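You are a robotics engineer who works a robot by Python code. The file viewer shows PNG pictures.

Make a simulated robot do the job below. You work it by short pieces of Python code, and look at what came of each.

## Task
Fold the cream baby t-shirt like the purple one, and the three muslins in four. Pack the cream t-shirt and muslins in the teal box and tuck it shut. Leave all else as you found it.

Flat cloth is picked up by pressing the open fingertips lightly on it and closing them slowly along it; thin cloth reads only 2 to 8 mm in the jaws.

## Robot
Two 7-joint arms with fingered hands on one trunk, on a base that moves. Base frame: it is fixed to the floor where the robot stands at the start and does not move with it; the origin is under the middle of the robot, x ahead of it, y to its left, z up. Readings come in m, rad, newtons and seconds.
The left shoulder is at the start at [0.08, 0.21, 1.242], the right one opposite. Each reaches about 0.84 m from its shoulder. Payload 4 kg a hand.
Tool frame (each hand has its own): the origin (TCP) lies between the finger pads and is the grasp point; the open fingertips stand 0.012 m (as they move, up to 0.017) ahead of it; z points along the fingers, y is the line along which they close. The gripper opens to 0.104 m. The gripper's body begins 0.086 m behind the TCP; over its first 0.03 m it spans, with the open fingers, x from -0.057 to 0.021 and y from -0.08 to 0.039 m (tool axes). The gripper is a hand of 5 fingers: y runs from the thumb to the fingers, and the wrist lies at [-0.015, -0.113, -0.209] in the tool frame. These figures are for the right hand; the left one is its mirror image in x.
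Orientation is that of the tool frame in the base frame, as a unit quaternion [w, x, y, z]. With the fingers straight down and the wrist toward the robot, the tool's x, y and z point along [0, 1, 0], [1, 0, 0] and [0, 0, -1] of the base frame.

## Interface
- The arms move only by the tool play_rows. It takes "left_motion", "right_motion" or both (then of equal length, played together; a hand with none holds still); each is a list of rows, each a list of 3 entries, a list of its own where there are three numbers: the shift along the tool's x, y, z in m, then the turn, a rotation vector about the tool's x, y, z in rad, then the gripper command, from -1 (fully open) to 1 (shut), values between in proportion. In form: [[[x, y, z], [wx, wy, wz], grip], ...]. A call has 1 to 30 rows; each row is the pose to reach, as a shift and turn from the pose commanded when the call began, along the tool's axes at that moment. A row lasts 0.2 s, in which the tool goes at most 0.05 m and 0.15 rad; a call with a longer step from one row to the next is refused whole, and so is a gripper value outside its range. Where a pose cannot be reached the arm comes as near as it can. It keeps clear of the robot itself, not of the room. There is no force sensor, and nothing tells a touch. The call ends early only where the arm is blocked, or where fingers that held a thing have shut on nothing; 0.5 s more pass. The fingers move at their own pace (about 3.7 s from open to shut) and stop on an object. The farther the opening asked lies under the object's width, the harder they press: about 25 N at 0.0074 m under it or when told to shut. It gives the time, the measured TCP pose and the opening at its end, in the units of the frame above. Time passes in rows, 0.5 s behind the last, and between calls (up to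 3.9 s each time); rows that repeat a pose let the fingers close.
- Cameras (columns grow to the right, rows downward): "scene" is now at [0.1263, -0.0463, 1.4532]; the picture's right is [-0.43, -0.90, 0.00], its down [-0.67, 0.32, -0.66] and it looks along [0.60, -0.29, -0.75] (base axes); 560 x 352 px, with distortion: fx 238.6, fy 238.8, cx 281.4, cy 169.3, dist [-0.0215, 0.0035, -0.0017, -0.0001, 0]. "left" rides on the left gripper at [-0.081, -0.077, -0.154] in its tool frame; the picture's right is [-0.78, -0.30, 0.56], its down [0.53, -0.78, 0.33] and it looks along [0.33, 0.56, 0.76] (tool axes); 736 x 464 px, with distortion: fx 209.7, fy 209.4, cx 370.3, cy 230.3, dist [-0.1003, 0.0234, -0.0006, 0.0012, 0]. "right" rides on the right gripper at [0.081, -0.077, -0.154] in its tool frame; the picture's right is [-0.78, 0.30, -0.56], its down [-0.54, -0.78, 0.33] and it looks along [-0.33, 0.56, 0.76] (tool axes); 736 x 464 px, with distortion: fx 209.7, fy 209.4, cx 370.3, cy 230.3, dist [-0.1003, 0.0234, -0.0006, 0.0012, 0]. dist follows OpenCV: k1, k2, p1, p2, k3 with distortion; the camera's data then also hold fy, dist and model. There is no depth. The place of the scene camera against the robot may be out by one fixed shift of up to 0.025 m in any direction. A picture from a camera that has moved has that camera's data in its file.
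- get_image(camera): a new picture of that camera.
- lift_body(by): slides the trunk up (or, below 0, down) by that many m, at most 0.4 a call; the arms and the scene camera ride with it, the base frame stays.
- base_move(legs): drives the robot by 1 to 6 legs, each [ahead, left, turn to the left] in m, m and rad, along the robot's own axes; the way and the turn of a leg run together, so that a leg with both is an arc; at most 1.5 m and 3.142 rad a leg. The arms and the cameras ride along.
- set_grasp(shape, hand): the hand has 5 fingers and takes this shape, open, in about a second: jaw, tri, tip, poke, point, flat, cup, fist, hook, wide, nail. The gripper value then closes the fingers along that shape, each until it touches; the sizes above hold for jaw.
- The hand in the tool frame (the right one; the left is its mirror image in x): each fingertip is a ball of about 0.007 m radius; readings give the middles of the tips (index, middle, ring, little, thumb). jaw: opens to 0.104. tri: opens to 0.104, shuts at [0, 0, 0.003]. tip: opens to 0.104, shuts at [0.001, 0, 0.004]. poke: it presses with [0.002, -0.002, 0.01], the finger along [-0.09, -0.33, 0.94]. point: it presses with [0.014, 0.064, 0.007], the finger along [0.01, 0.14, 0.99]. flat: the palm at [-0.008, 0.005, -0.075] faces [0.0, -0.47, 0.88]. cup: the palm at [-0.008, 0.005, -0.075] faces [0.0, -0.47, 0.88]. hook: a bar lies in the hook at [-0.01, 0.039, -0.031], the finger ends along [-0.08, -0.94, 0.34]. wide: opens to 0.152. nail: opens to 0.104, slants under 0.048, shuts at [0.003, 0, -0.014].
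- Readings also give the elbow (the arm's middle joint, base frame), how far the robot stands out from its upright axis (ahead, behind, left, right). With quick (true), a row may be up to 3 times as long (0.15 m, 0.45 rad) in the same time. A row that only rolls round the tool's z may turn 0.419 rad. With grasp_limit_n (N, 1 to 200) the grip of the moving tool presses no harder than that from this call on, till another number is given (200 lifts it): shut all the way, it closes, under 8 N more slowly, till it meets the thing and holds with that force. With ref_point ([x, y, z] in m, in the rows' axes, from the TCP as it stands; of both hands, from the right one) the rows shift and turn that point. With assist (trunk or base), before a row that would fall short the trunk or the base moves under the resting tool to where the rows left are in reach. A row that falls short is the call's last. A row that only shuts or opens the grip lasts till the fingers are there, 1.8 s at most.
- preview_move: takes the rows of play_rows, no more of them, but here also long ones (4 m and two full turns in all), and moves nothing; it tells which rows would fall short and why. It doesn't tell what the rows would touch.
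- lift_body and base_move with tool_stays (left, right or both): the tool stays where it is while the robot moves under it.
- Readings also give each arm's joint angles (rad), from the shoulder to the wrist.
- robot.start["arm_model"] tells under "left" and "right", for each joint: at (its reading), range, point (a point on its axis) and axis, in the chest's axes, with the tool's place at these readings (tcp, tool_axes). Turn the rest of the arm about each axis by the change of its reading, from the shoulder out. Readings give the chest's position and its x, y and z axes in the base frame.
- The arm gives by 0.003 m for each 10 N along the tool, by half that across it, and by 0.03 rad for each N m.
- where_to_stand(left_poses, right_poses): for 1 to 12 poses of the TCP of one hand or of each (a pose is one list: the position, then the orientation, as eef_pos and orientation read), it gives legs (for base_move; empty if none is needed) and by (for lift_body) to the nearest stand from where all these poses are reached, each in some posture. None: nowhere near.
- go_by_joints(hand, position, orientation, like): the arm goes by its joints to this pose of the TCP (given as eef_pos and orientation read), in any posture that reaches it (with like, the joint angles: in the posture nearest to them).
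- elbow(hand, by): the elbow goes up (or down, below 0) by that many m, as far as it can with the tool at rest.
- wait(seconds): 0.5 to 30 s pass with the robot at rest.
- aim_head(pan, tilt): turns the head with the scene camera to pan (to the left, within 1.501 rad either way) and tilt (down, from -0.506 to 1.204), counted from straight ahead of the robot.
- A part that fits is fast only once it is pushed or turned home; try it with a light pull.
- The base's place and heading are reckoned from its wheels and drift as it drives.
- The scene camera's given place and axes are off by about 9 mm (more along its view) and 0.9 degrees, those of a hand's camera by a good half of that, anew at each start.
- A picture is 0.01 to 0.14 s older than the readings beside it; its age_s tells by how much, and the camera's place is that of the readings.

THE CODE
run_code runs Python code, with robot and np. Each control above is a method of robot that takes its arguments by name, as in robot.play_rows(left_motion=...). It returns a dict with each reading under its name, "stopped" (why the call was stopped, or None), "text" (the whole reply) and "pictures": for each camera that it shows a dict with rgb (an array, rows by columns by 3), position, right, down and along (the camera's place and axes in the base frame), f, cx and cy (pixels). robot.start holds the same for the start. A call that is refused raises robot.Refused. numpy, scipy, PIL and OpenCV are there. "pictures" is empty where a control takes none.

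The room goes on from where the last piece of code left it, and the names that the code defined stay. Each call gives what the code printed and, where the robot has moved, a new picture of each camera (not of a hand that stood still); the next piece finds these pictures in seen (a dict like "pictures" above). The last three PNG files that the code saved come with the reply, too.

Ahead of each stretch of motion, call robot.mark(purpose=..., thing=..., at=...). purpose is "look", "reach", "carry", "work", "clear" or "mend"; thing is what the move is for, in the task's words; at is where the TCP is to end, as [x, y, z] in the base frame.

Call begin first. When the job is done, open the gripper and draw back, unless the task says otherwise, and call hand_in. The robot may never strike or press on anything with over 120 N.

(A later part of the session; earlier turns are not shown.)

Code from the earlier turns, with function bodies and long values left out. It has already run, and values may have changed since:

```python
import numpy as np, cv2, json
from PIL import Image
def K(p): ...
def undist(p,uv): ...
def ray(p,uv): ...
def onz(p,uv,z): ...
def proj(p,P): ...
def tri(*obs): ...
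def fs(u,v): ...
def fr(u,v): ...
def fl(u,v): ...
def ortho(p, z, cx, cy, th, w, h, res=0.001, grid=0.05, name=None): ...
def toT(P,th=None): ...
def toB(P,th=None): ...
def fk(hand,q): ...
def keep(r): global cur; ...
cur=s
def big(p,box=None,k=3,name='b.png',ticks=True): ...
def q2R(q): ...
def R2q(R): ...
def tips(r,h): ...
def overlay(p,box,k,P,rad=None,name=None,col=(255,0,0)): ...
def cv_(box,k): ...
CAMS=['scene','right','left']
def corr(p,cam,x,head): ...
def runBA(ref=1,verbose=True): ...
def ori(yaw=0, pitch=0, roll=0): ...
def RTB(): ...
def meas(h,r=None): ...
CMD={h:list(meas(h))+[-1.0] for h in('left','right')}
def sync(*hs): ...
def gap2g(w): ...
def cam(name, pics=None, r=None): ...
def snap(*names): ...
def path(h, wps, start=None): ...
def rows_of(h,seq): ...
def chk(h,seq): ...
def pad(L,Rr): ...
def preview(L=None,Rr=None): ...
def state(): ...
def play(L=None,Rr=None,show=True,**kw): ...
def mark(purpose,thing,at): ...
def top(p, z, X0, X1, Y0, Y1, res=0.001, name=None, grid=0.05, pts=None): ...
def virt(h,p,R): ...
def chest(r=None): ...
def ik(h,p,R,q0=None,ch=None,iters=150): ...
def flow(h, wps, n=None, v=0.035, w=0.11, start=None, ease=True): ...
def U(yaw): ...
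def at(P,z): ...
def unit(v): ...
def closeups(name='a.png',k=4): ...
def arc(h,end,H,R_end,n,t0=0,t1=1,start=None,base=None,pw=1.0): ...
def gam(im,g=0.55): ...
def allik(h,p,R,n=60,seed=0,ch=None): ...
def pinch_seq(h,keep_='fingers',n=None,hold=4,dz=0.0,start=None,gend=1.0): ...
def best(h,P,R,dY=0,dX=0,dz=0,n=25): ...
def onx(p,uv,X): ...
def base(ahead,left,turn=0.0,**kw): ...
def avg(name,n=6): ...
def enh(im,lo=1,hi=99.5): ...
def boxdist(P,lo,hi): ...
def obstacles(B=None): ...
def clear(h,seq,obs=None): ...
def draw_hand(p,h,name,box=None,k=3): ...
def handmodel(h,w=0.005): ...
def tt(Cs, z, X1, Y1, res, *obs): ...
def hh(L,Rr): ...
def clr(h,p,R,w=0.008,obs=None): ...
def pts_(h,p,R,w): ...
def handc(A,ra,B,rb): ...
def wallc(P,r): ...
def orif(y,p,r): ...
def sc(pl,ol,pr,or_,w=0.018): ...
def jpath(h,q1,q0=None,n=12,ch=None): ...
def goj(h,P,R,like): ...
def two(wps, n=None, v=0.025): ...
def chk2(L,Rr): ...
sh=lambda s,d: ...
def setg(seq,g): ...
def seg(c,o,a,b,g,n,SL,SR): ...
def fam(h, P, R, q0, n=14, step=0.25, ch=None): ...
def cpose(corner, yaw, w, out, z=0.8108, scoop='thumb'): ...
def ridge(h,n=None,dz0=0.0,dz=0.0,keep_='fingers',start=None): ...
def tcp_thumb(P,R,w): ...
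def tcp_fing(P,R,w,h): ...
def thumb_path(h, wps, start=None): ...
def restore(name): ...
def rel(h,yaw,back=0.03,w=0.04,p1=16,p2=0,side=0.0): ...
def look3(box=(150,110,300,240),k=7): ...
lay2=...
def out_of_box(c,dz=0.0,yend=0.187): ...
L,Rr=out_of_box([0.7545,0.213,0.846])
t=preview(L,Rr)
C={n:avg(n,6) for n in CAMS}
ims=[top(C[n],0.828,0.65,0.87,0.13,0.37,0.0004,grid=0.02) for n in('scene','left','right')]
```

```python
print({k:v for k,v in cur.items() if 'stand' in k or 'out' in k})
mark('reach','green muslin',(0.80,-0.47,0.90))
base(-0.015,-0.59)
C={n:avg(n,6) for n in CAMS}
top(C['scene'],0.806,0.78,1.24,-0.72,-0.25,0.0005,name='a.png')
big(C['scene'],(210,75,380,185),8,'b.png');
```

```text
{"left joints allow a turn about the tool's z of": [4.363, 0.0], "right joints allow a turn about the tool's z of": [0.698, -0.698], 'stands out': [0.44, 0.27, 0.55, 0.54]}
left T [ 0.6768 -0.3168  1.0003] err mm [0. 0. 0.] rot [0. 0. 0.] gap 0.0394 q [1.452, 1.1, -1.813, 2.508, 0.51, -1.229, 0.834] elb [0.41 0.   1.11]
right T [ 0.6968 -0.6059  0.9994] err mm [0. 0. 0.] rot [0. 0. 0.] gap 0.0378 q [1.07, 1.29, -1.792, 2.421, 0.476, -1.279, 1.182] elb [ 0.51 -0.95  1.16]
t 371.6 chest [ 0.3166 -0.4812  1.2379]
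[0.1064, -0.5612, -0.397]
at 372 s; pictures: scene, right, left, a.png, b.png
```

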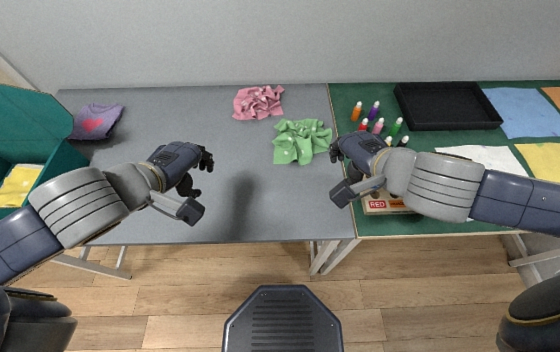

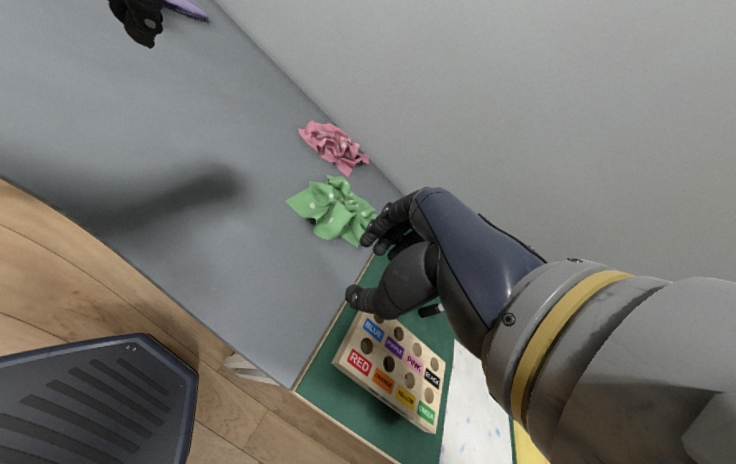

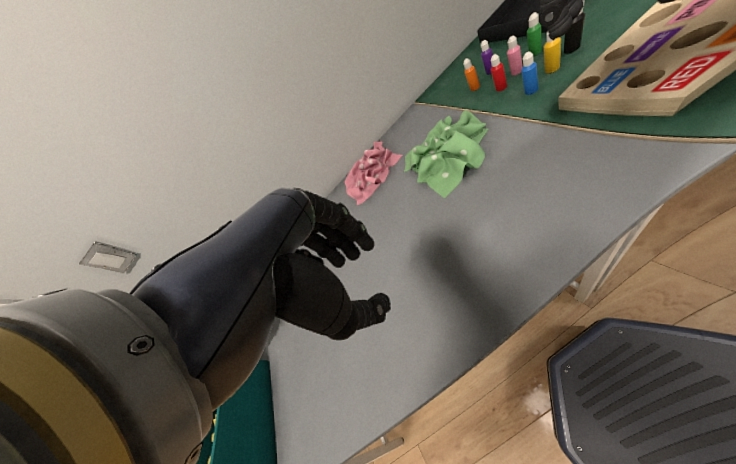

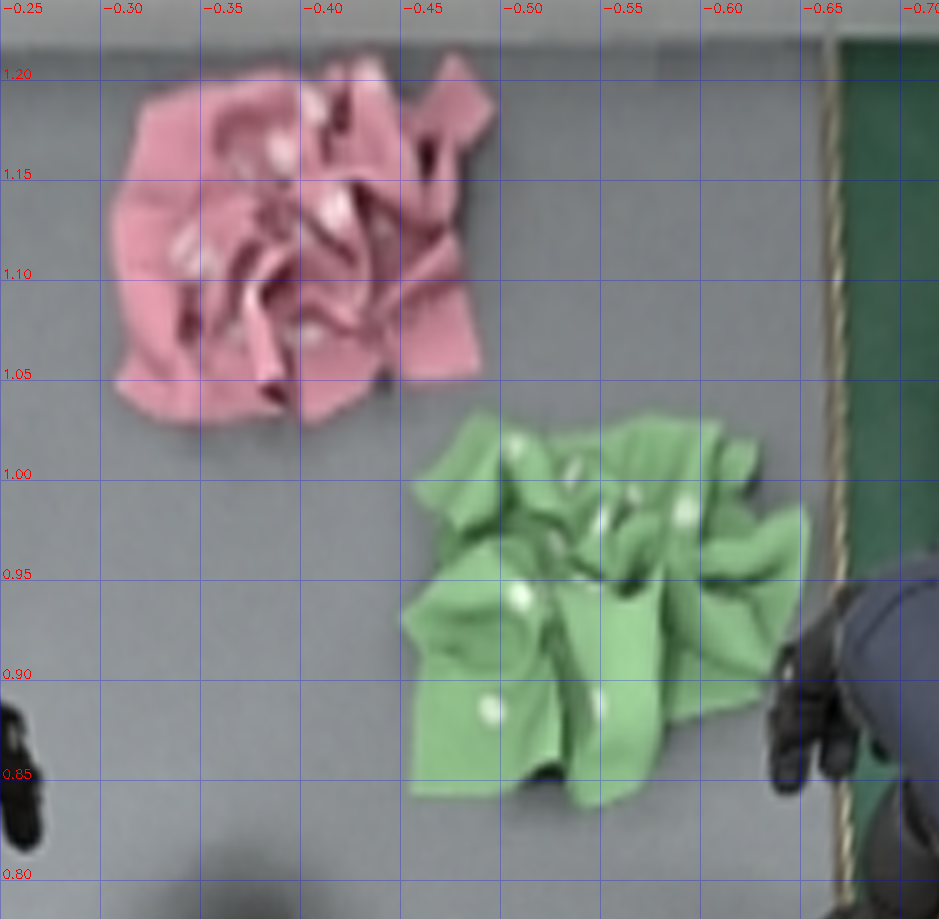

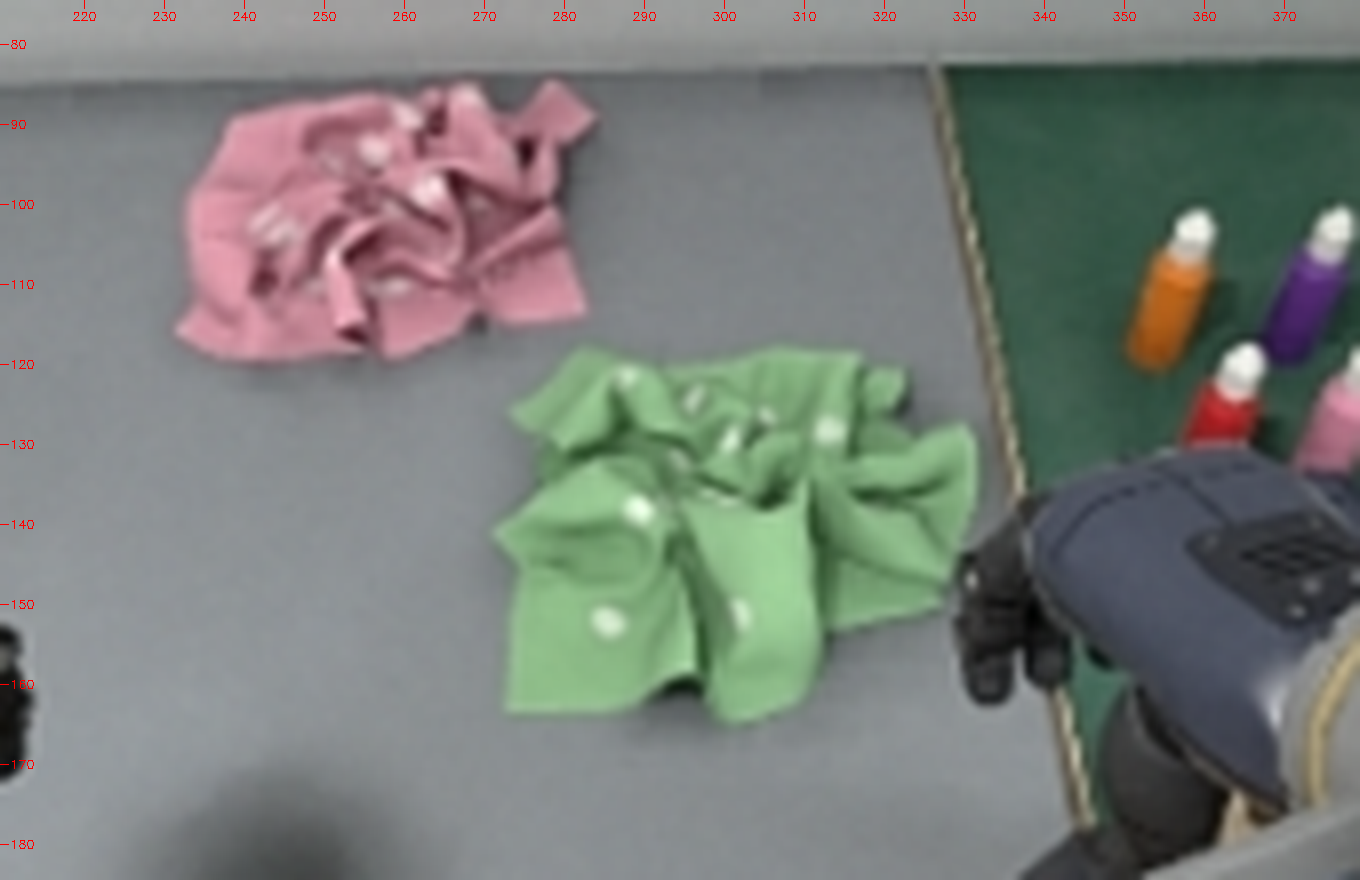

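```python
def tcpf(h,P,R,w):  # P: midway between index and middle tip centres
    return np.array(P,float)-R@np.array([(0.0025 if h=='left' else -0.0025),w/2+0.0072,0.0038])
wf=0.03;RL=ori(-30,-8);RR=ori(30,-8)
FL=np.array([0.858,-0.472,0.8075]);FR=np.array([0.894,-0.611,0.8075])
L=flow('left',[(tcpf('left',FL+[-0.03,0.02,0.08],RL,wf),RL,gap2g(wf)),(tcpf('left',FL+[-0.008,0.004,0.035],RL,wf),None,None)],n=11)
Rr=flow('right',[(tcpf('right',FR+[-0.04,-0.005,0.08],RR,wf),RR,gap2g(wf)),(tcpf('right',FR+[-0.014,-0.002,0.035],RR,wf),None,None)],n=11)
t=preview(L,Rr);print(hh(L,Rr),hh([(tcpf('left',FL,RL,wf),RL,gap2g(wf))],[(tcpf('right',FR,RR,wf),RR,gap2g(wf))]))
if 'every row is in reach' in t and hh(L,Rr)[0]>0.008:
    play(L,Rr);C={n:avg(n,3) for n in CAMS}
    a=big(C['left'],(270,120,520,350),3.7,None);b=big(C['right'],(220,120,470,350),3.7,None);Image.fromarray(np.hstack([a,b])).save('a.png')
    Image.fromarray(np.hstack([top(C[n],0.804,0.80,1.06,-0.68,-0.42,0.0003,grid=0.02) for n in('left','right')])).save('b.png')
```

```text
left max step [0.029 0.057] rows 11
right max step [0.025 0.059] rows 11
every row is in reach
left fingertips at the last pose, as now bent (base frame): [[0.605, -0.762, 0.841], [0.619, -0.752, 0.841], [0.632, -0.743, 0.845], [0.647, -0.736, 0.857], [0.577, -0.717, 0.85]]
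right fingertips at the last pose, as now bent (base frame): [[0.584, -0.89, 0.842], [0.588, -0.906, 0.842], [0.591, -0.923, 0.846], [0.596, -0.937, 0.857], [0.532, -0.903, 0.851]]
(0.039, 10) (0.036, 0)
left T [ 0.8305 -0.4569  0.8494] err mm [0.3 2.6 0. ] rot [-0.001 -0.004 -0.002] gap 0.0313 q [0.463, 1.033, -1.58, 1.449, 0.77, -1.058, 0.574] elb [ 0.62 -0.14  1.08]
right T [ 0.86   -0.6185  0.8493] err mm [-0.2  3.1 -0.1] rot [ 0.002 -0.002 -0.001] gap 0.0319 q [0.688, 1.288, -1.841, 1.405, 1.143, -0.784, 0.356] elb [ 0.6  -0.89  1.16]
t 375.0 chest [ 0.3182 -0.4782  1.2377]
at 375 s; pictures: scene, right, left, a.png, b.png
```

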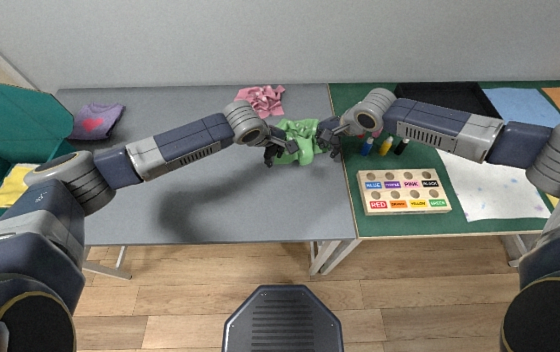

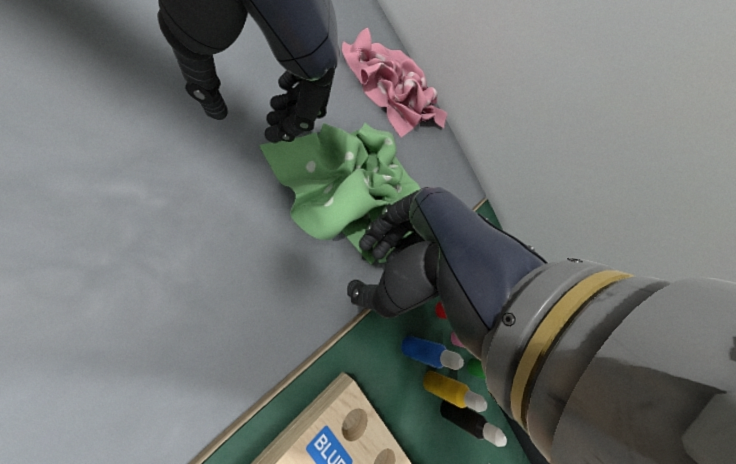

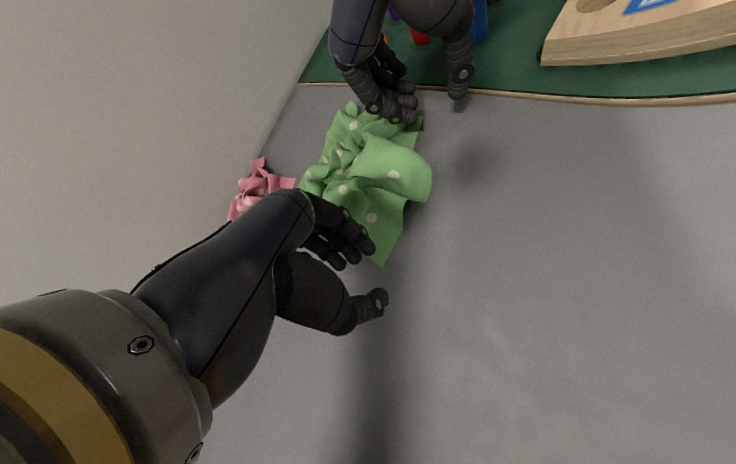

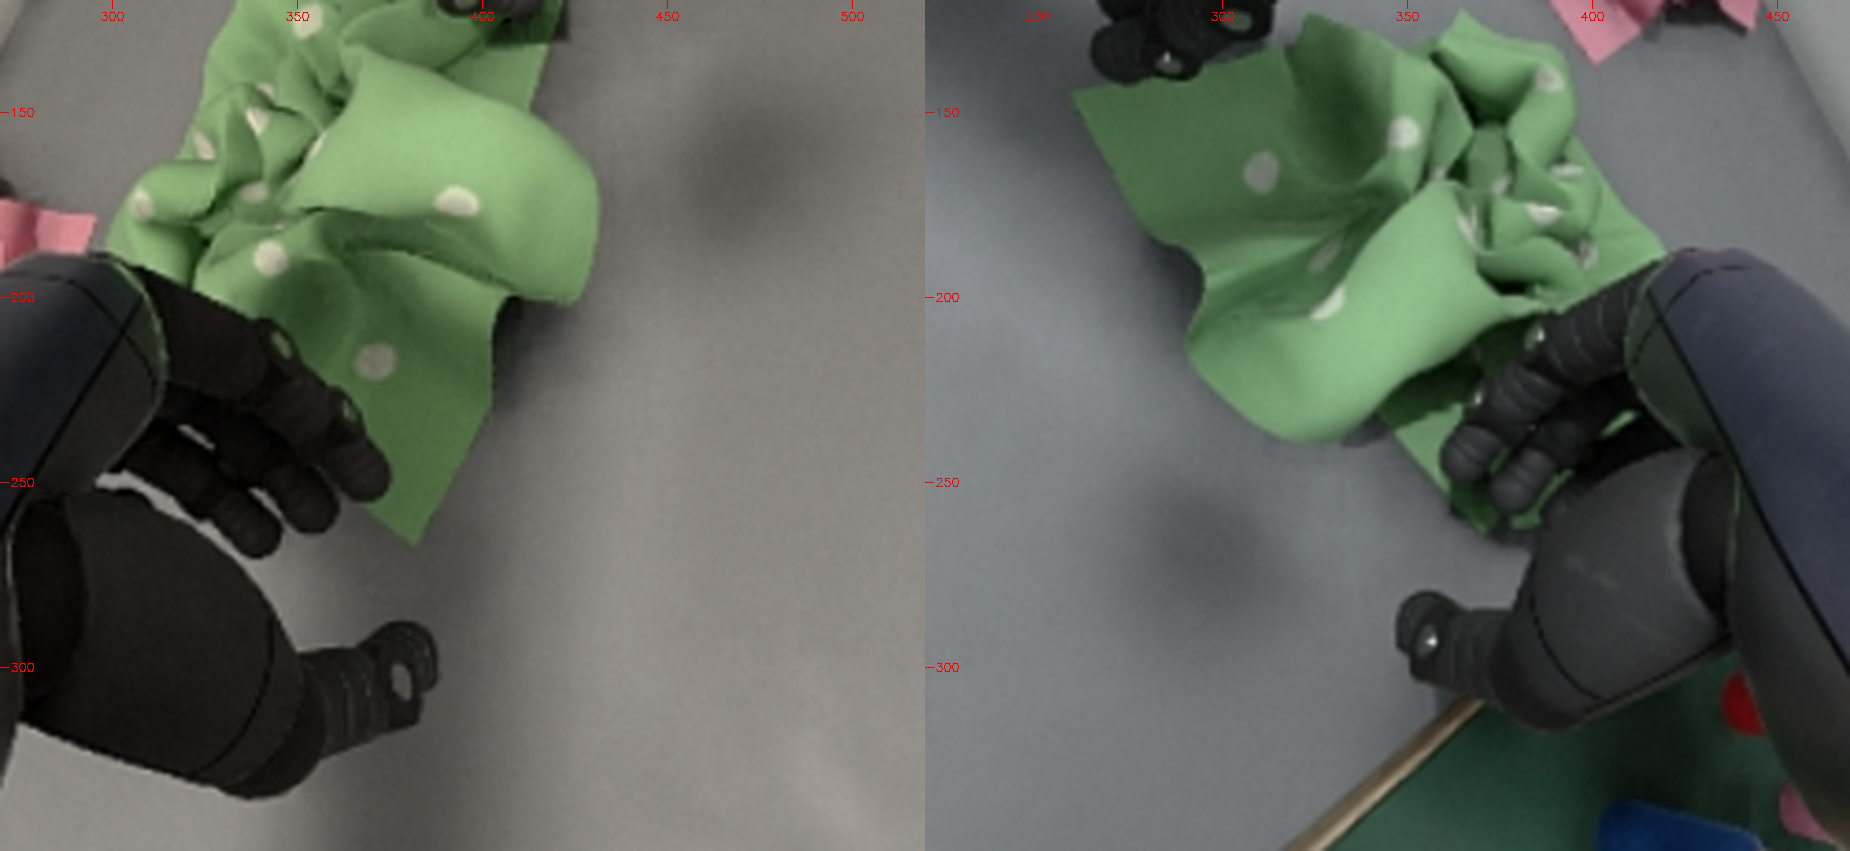

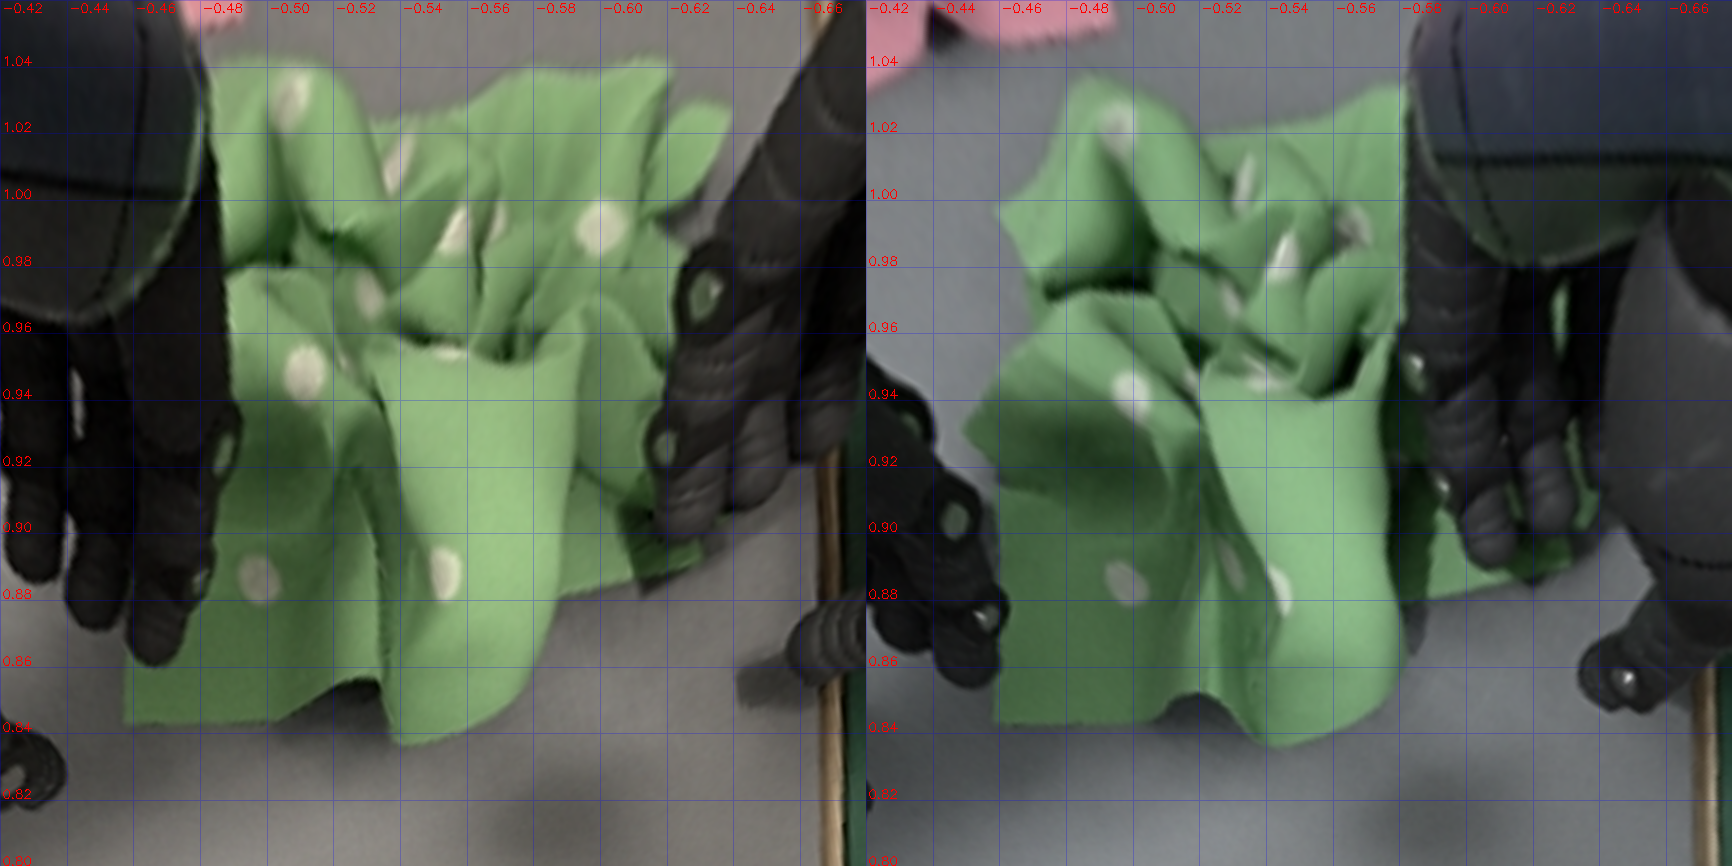

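```python
def fpath(h,wps,w,n=None,v=0.02,start=None): return flow(h,[(tcpf(h,P,ori(*o_),w),ori(*o_),gap2g(w)) for P,o_ in wps],n=n,v=v,start=start)
zf=0.8072
L=fpath('left',[((0.856,-0.475,0.82),(-30,-8)),((0.857,-0.475,zf),(-30,-8))],wf,n=6)
Rr=fpath('right',[((0.893,-0.614,0.82),(21,-8)),((0.898,-0.614,zf),(21,-8))],wf,n=6)
L2=fpath('left',[((0.83,-0.435,zf),(-30,-8)),((0.785,-0.385,zf),(-30,-8))],wf,n=10,start=L[-1])
R2=fpath('right',[((0.86,-0.614,zf),(16,-8)),((0.795,-0.606,zf),(9,-8))],wf,n=10,start=Rr[-1])
t=preview(L+L2,Rr+R2);print(hh(L+L2,Rr+R2))
if 'every row is in reach' in t and hh(L+L2,Rr+R2)[0]>0.008:
    mark('work','spread the green muslin',L2[-1][0]);play(L+L2,Rr+R2);C={n:avg(n,3) for n in CAMS}
    Image.fromarray(np.hstack([top(C[n],0.804,0.72,1.06,-0.68,-0.32,0.0004,grid=0.02) for n in('left','right')])).save('b.png')
```

```text
left max step [0.014 0.   ] rows 16
right max step [0.013 0.047] rows 16
every row is in reach
left fingertips at the last pose, as now bent (base frame): [[0.574, -0.657, 0.807], [0.587, -0.647, 0.807], [0.601, -0.638, 0.81], [0.616, -0.631, 0.822], [0.551, -0.618, 0.814]]
right fingertips at the last pose, as now bent (base frame): [[0.508, -0.852, 0.807], [0.504, -0.868, 0.807], [0.5, -0.885, 0.811], [0.502, -0.899, 0.823], [0.463, -0.847, 0.814]]
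(0.026, 3)
left T [ 0.7655 -0.3741  0.8153] err mm [0.4 2.3 1.2] rot [-0.005 -0.003 -0.   ] gap 0.0304 q [0.894, 0.942, -1.834, 1.703, 0.661, -0.979, 0.518] elb [ 0.54 -0.07  1.07]
right T [ 0.7735 -0.6035  0.8153] err mm [0.1 3.4 1.2] rot [-0.007 -0.    -0.003] gap 0.0307 q [0.799, 1.098, -1.953, 1.714, 0.553, -1.025, 1.108] elb [ 0.57 -0.9   1.11]
t 379.4 chest [ 0.3168 -0.4779  1.2377]
at 379 s; pictures: scene, right, left, b.png
```

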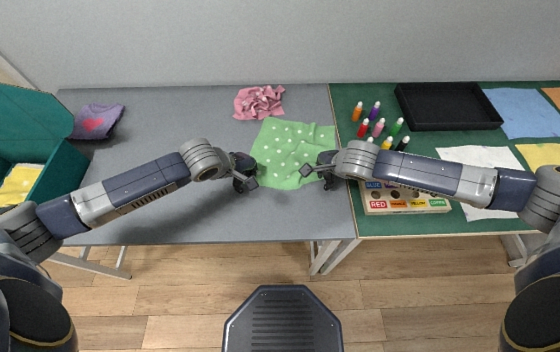

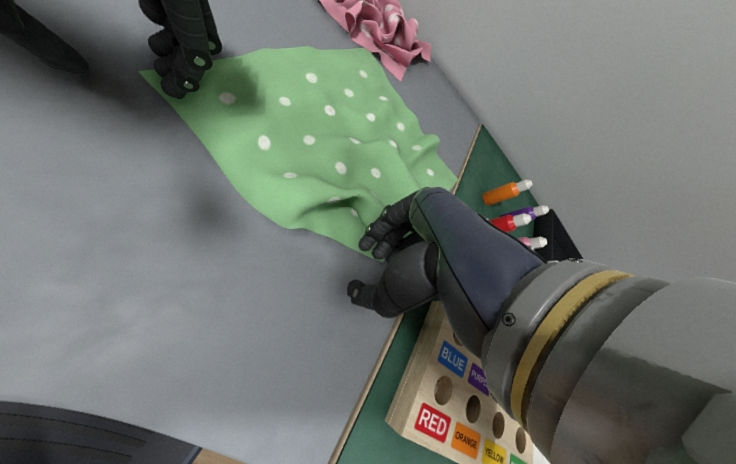

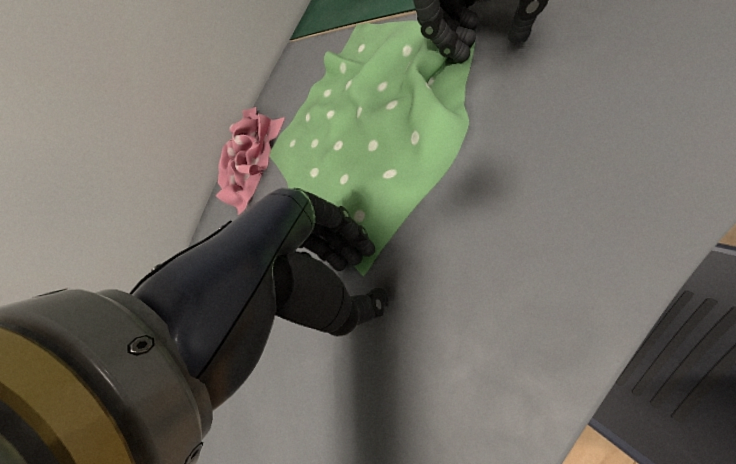

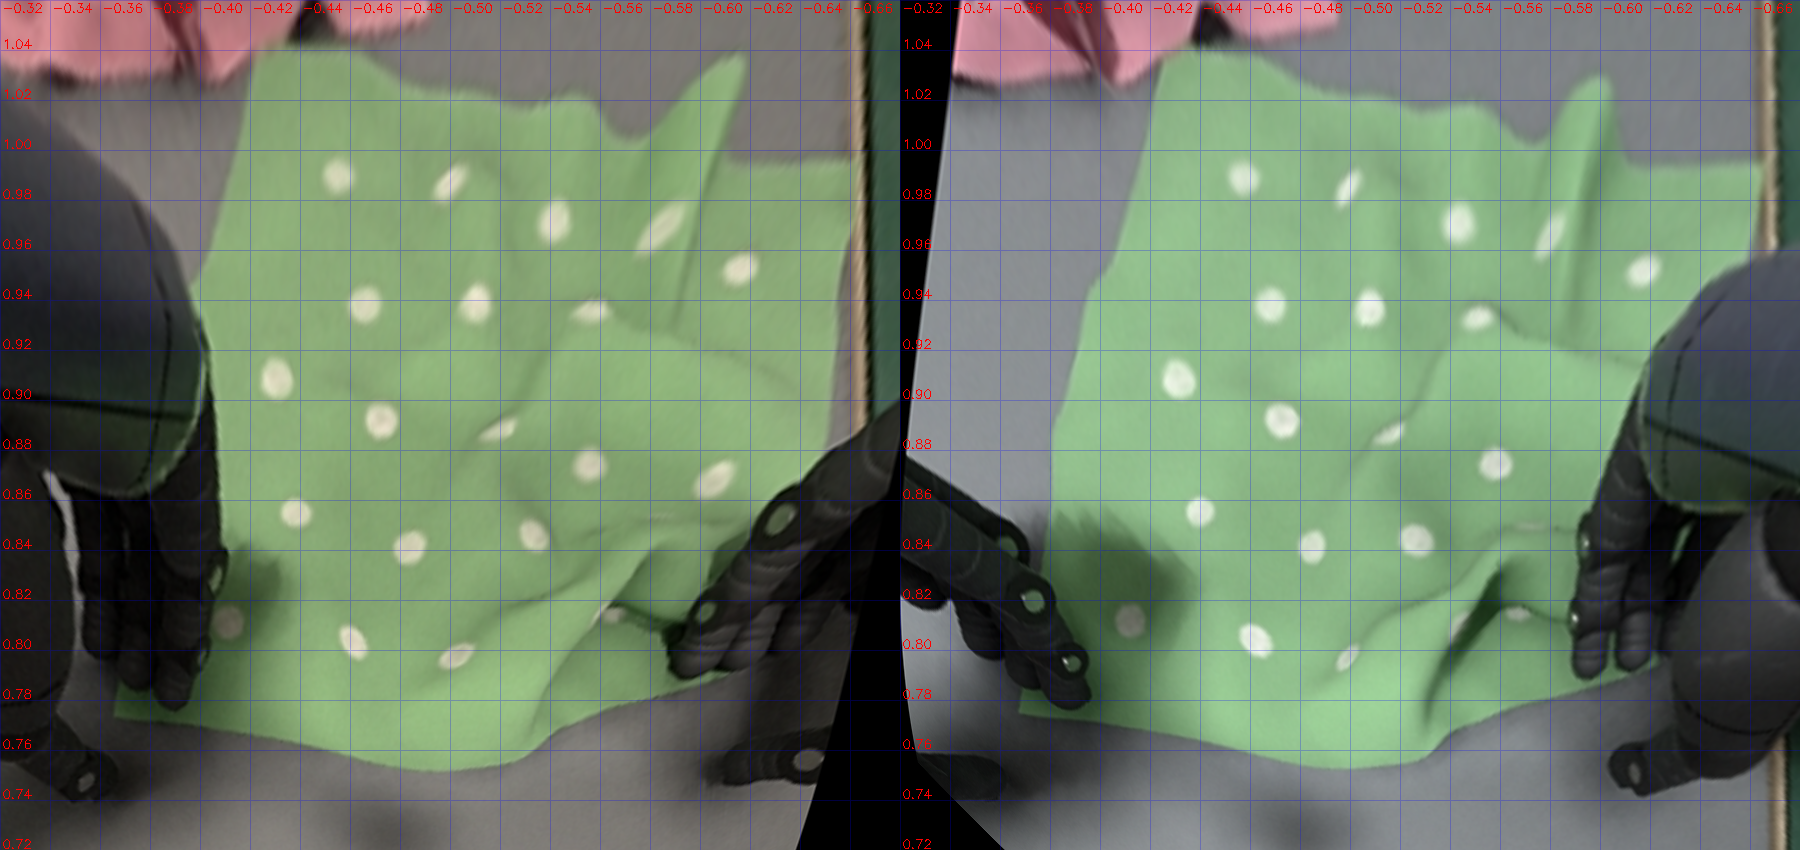

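```python
L=fpath('left',[((0.745,-0.362,zf),(-27,-8)),((0.680,-0.347,zf),(-23,-8))],wf,n=11)
Rr=fpath('right',[((0.735,-0.598,zf),(4,-8)),((0.672,-0.585,zf),(2,-8))],wf,n=11)
t=preview(L,Rr);print(hh(L,Rr))
if 'every row is in reach' in t and hh(L,Rr)[0]>0.008:
    play(L,Rr);C={n:avg(n,3) for n in CAMS}
    Image.fromarray(np.hstack([top(C[n],0.804,0.62,0.98,-0.66,-0.30,0.0004,grid=0.02) for n in('left','right')])).save('b.png')
```

```text
left max step [0.012 0.014] rows 11
right max step [0.014 0.02 ] rows 11
every row is in reach
left fingertips at the last pose, as now bent (base frame): [[0.492, -0.583, 0.807], [0.504, -0.571, 0.807], [0.516, -0.561, 0.81], [0.53, -0.552, 0.822], [0.465, -0.547, 0.814]]
right fingertips at the last pose, as now bent (base frame): [[0.403, -0.786, 0.807], [0.397, -0.802, 0.807], [0.391, -0.818, 0.811], [0.391, -0.833, 0.823], [0.359, -0.776, 0.814]]
(0.064, 10)
left T [ 0.66   -0.3385  0.8158] err mm [0.7 2.4 1.7] rot [-0.006  0.001  0.005] gap 0.0307 q [1.332, 0.897, -2.204, 2.053, 0.356, -1.044, 0.719] elb [ 0.44 -0.03  1.06]
right T [ 0.6502 -0.5807  0.8154] err mm [-0.3  2.5  1.3] rot [-0.003 -0.    -0.   ] gap 0.0307 q [0.92, 0.925, -2.201, 2.046, 0.197, -1.346, 1.461] elb [ 0.53 -0.9   1.07]
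t 382.1 chest [ 0.3161 -0.4777  1.2375]
at 382 s; pictures: scene, right, left, b.png
```

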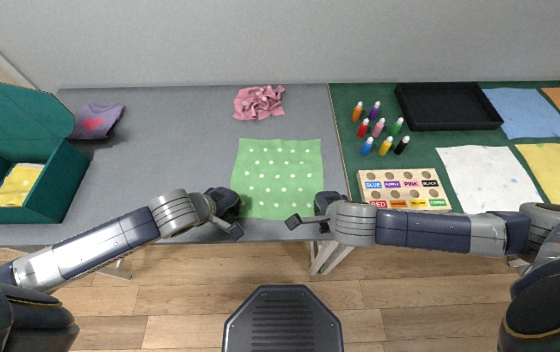

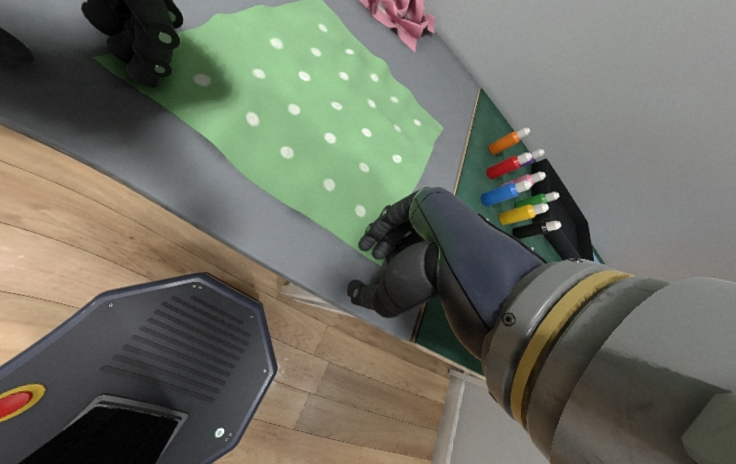

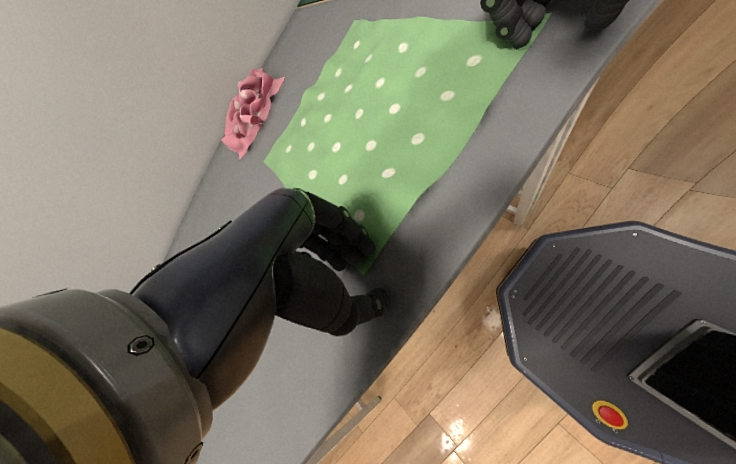

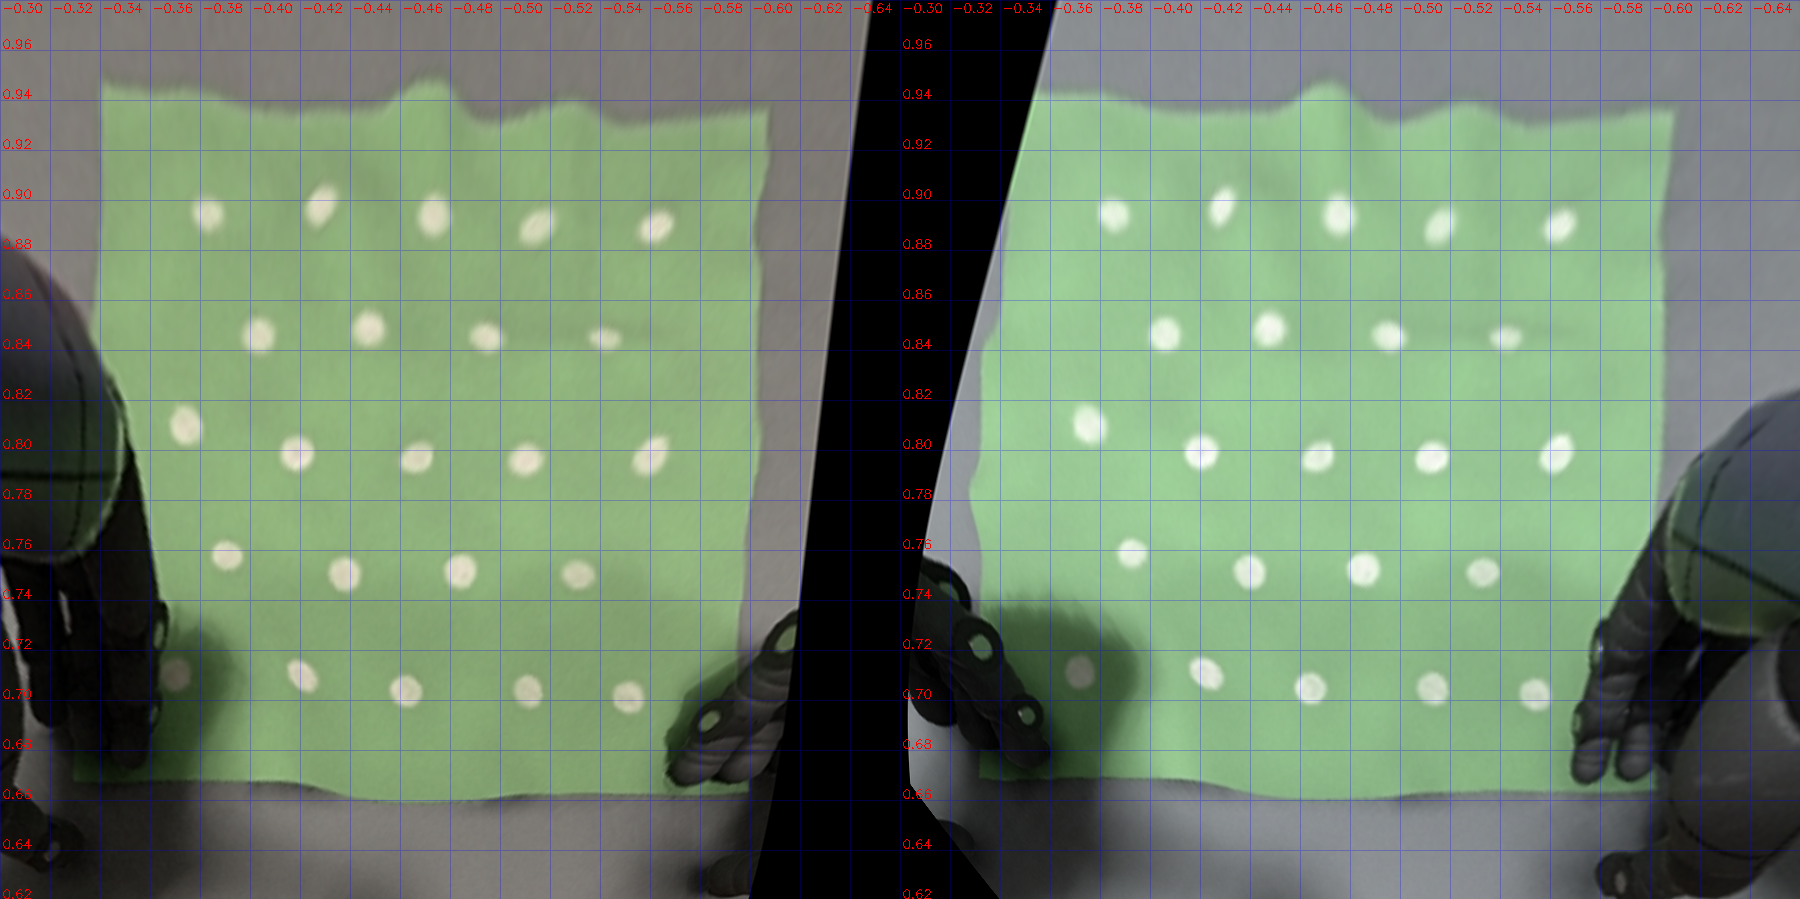

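```python
w1=0.056;PL=np.array([0.8035,-0.360,0.8112]);PR=np.array([0.7975,-0.578,0.8112]);yl,yr=-5,2
pl,pr=CMD['left'][0],CMD['right'][0]
L=flow('left',[(pl+[0.004,0,0.025],None,None),(PL+[-0.05,0.003,0.045],ori(-9,-1),gap2g(w1)),(PL+[-0.002,0,0.022],ori(yl,0),None),(PL+[0,0,0.004],None,None)],n=13)+path('left',[(PL,None,None,1)],(PL+[0,0,0.004],ori(yl,0),gap2g(w1)))
Rr=flow('right',[(pr+[0.004,0,0.025],None,None),(PR+[-0.05,0,0.045],ori(2,-1),gap2g(w1)),(PR+[-0.002,0,0.022],ori(yr,0),None),(PR+[0,0,0.004],None,None)],n=13)+path('right',[(PR,None,None,1)],(PR+[0,0,0.004],ori(yr,0),gap2g(w1)))
t=preview(L,Rr);print(hh(L,Rr))
if 'every row is in reach' in t and hh(L,Rr)[0]>0.008:
    mark('reach','green muslin, middle of the side edges',PL);play(L,Rr);C={n:avg(n,3) for n in CAMS}
    print(toT(tips(cur,'left'))[[0,1,4]],toT(tips(cur,'right'))[[0,1,4]])
    Image.fromarray(np.hstack([top(C[n],0.804,0.62,0.98,-0.66,-0.30,0.0004,grid=0.02) for n in('left','right')])).save('b.png')
```

```text
left max step [0.022 0.052] rows 14
right max step [0.022 0.023] rows 14
every row is in reach
left fingertips at the last pose, as now bent (base frame): [[0.624, -0.651, 0.807], [0.633, -0.637, 0.807], [0.64, -0.623, 0.811], [0.649, -0.609, 0.823], [0.587, -0.625, 0.808]]
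right fingertips at the last pose, as now bent (base frame): [[0.541, -0.837, 0.807], [0.536, -0.853, 0.807], [0.53, -0.869, 0.811], [0.528, -0.883, 0.823], [0.497, -0.827, 0.808]]
(0.017, 13)
left T [ 0.8037 -0.3568  0.8123] err mm [0.2 3.2 1.1] rot [-0.002 -0.001 -0.   ] gap 0.0546 q [0.929, 0.721, -1.74, 1.684, 0.22, -1.098, 0.89] elb [ 0.5  -0.1   1.01]
right T [ 0.7969 -0.575   0.8121] err mm [-0.6  3.   0.9] rot [-0.    -0.003 -0.002] gap 0.0549 q [0.712, 0.962, -1.894, 1.67, 0.281, -1.121, 1.295] elb [ 0.57 -0.87  1.07]
t 385.4 chest [ 0.3167 -0.4778  1.2374]
[[ 0.8372 -0.3661  0.8083]
 [ 0.8393 -0.3485  0.8092]
 [ 0.7672 -0.3534  0.8094]] [[ 0.8311 -0.5681  0.8083]
 [ 0.8324 -0.5842  0.8076]
 [ 0.7624 -0.5772  0.8093]]
at 385 s; pictures: scene, right, left, b.png
```

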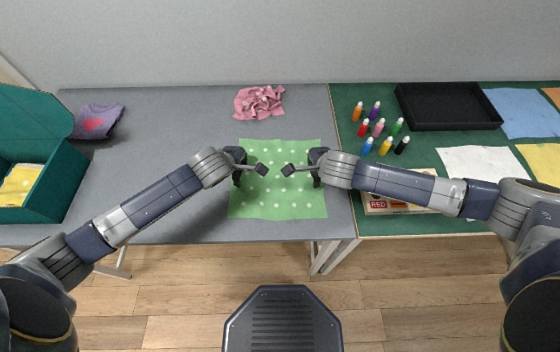

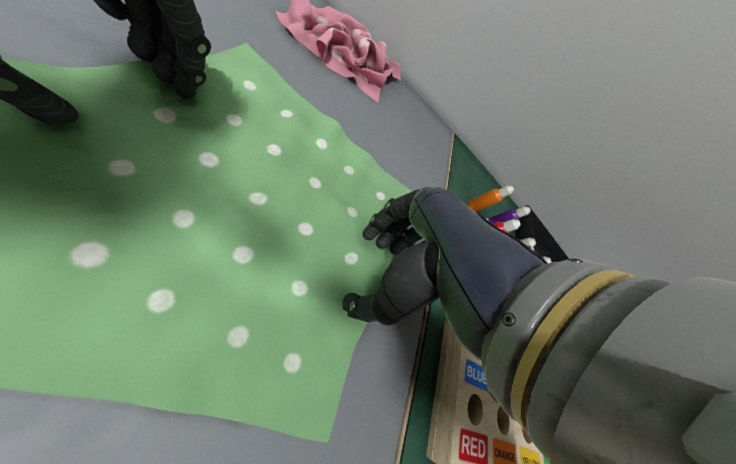

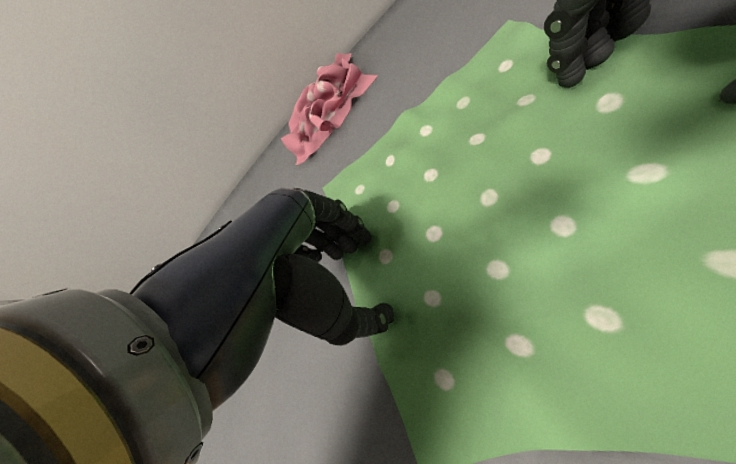

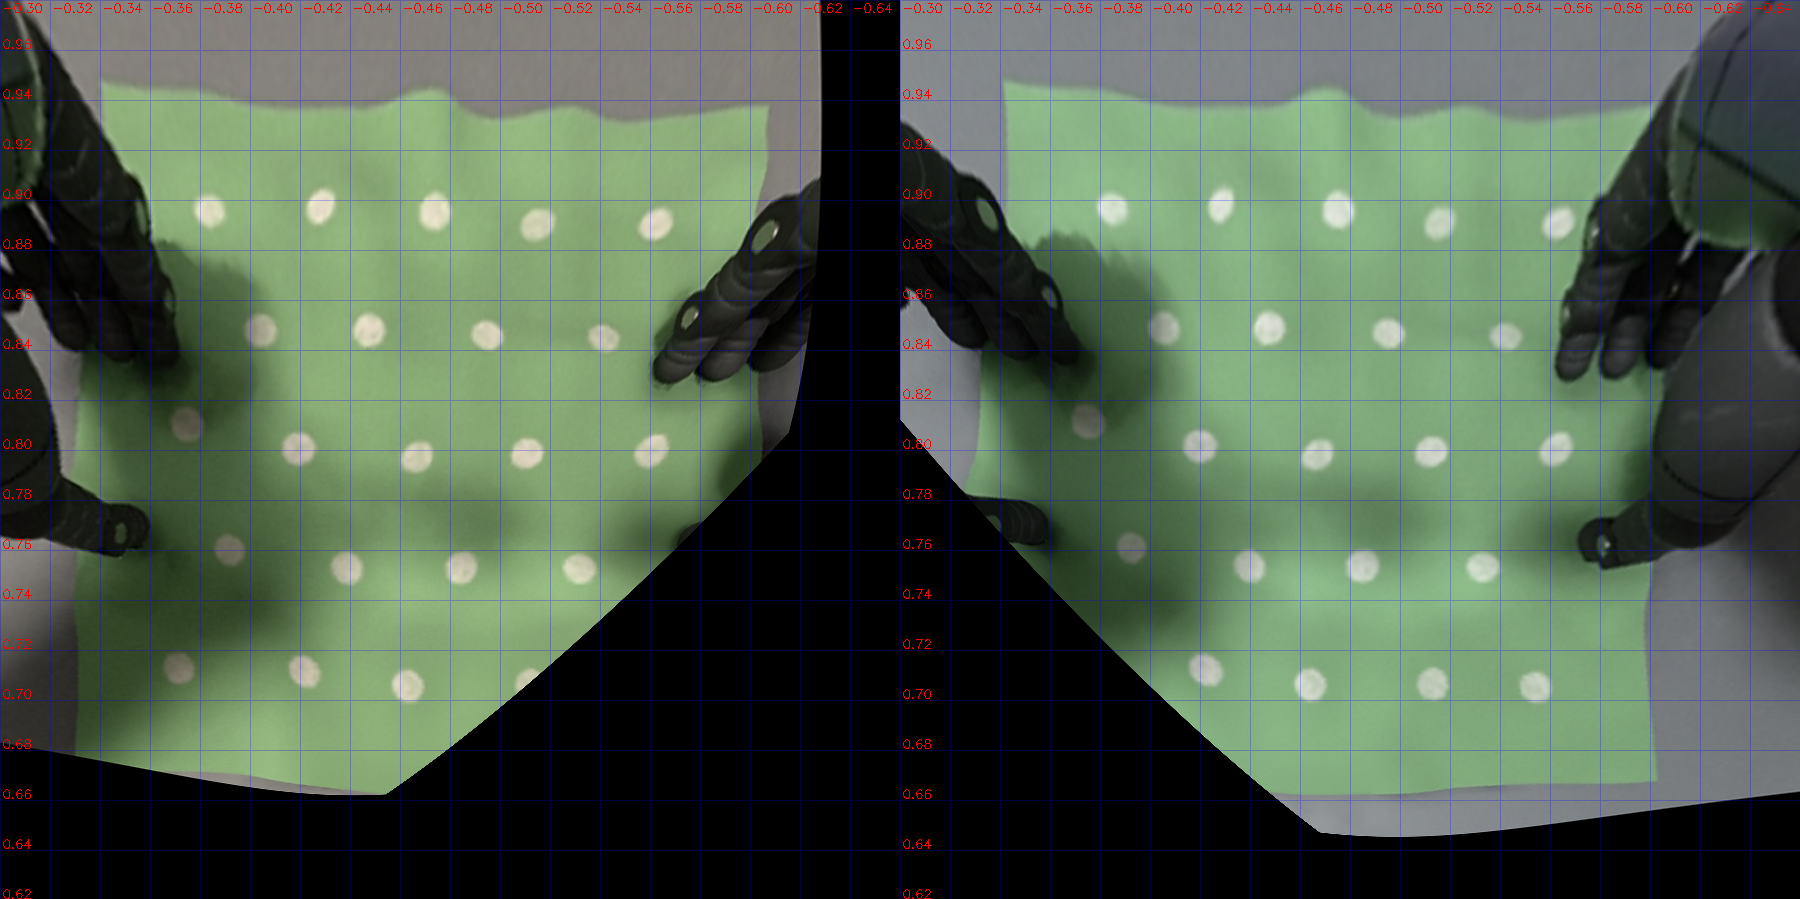

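```python
for h in('left','right'): CMD[h][0]=CMD[h][0]+[0,0.003,0]
def ridge2(h,dy=0.0,dz=-0.0008):
    s=ridge(h,keep_='mid',dz=0);n=len(s)
    return [(p+np.array([0,dy*min(1,(i+1)/(n-4)),dz*min(1,(i+1)/2)]),R,g) for i,(p,R,g) in enumerate(s)]
L=ridge2('left',0.002);Rr=ridge2('right',-0.002)
mark('work','fold the green muslin in half',PL);play(L,Rr,grasp_limit_n=8);C={n:avg(n,3) for n in CAMS}
a=big(C['left'],(290,20,690,420),2.3,None);b=big(C['right'],(50,20,450,420),2.3,None);Image.fromarray(np.hstack([a,b])).save('a.png')
top(C['scene'],0.804,0.62,0.98,-0.66,-0.30,0.0005,grid=0.02,name='b.png');
```

```text
left T [ 0.804  -0.3553  0.811 ] err mm [ 0.5 -0.3  0.6] rot [ 0.  0. -0.] gap 0.009 q [0.932, 0.723, -1.742, 1.682, 0.223, -1.093, 0.887] elb [ 0.5  -0.1   1.01]
right T [ 0.797  -0.5766  0.811 ] err mm [-0.5  0.4  0.6] rot [-0.    -0.003 -0.002] gap 0.0115 q [0.717, 0.96, -1.897, 1.67, 0.281, -1.117, 1.293] elb [ 0.57 -0.87  1.07]
t 392.7 chest [ 0.3169 -0.4778  1.2373]
at 393 s; pictures: scene, right, left, a.png, b.png
```

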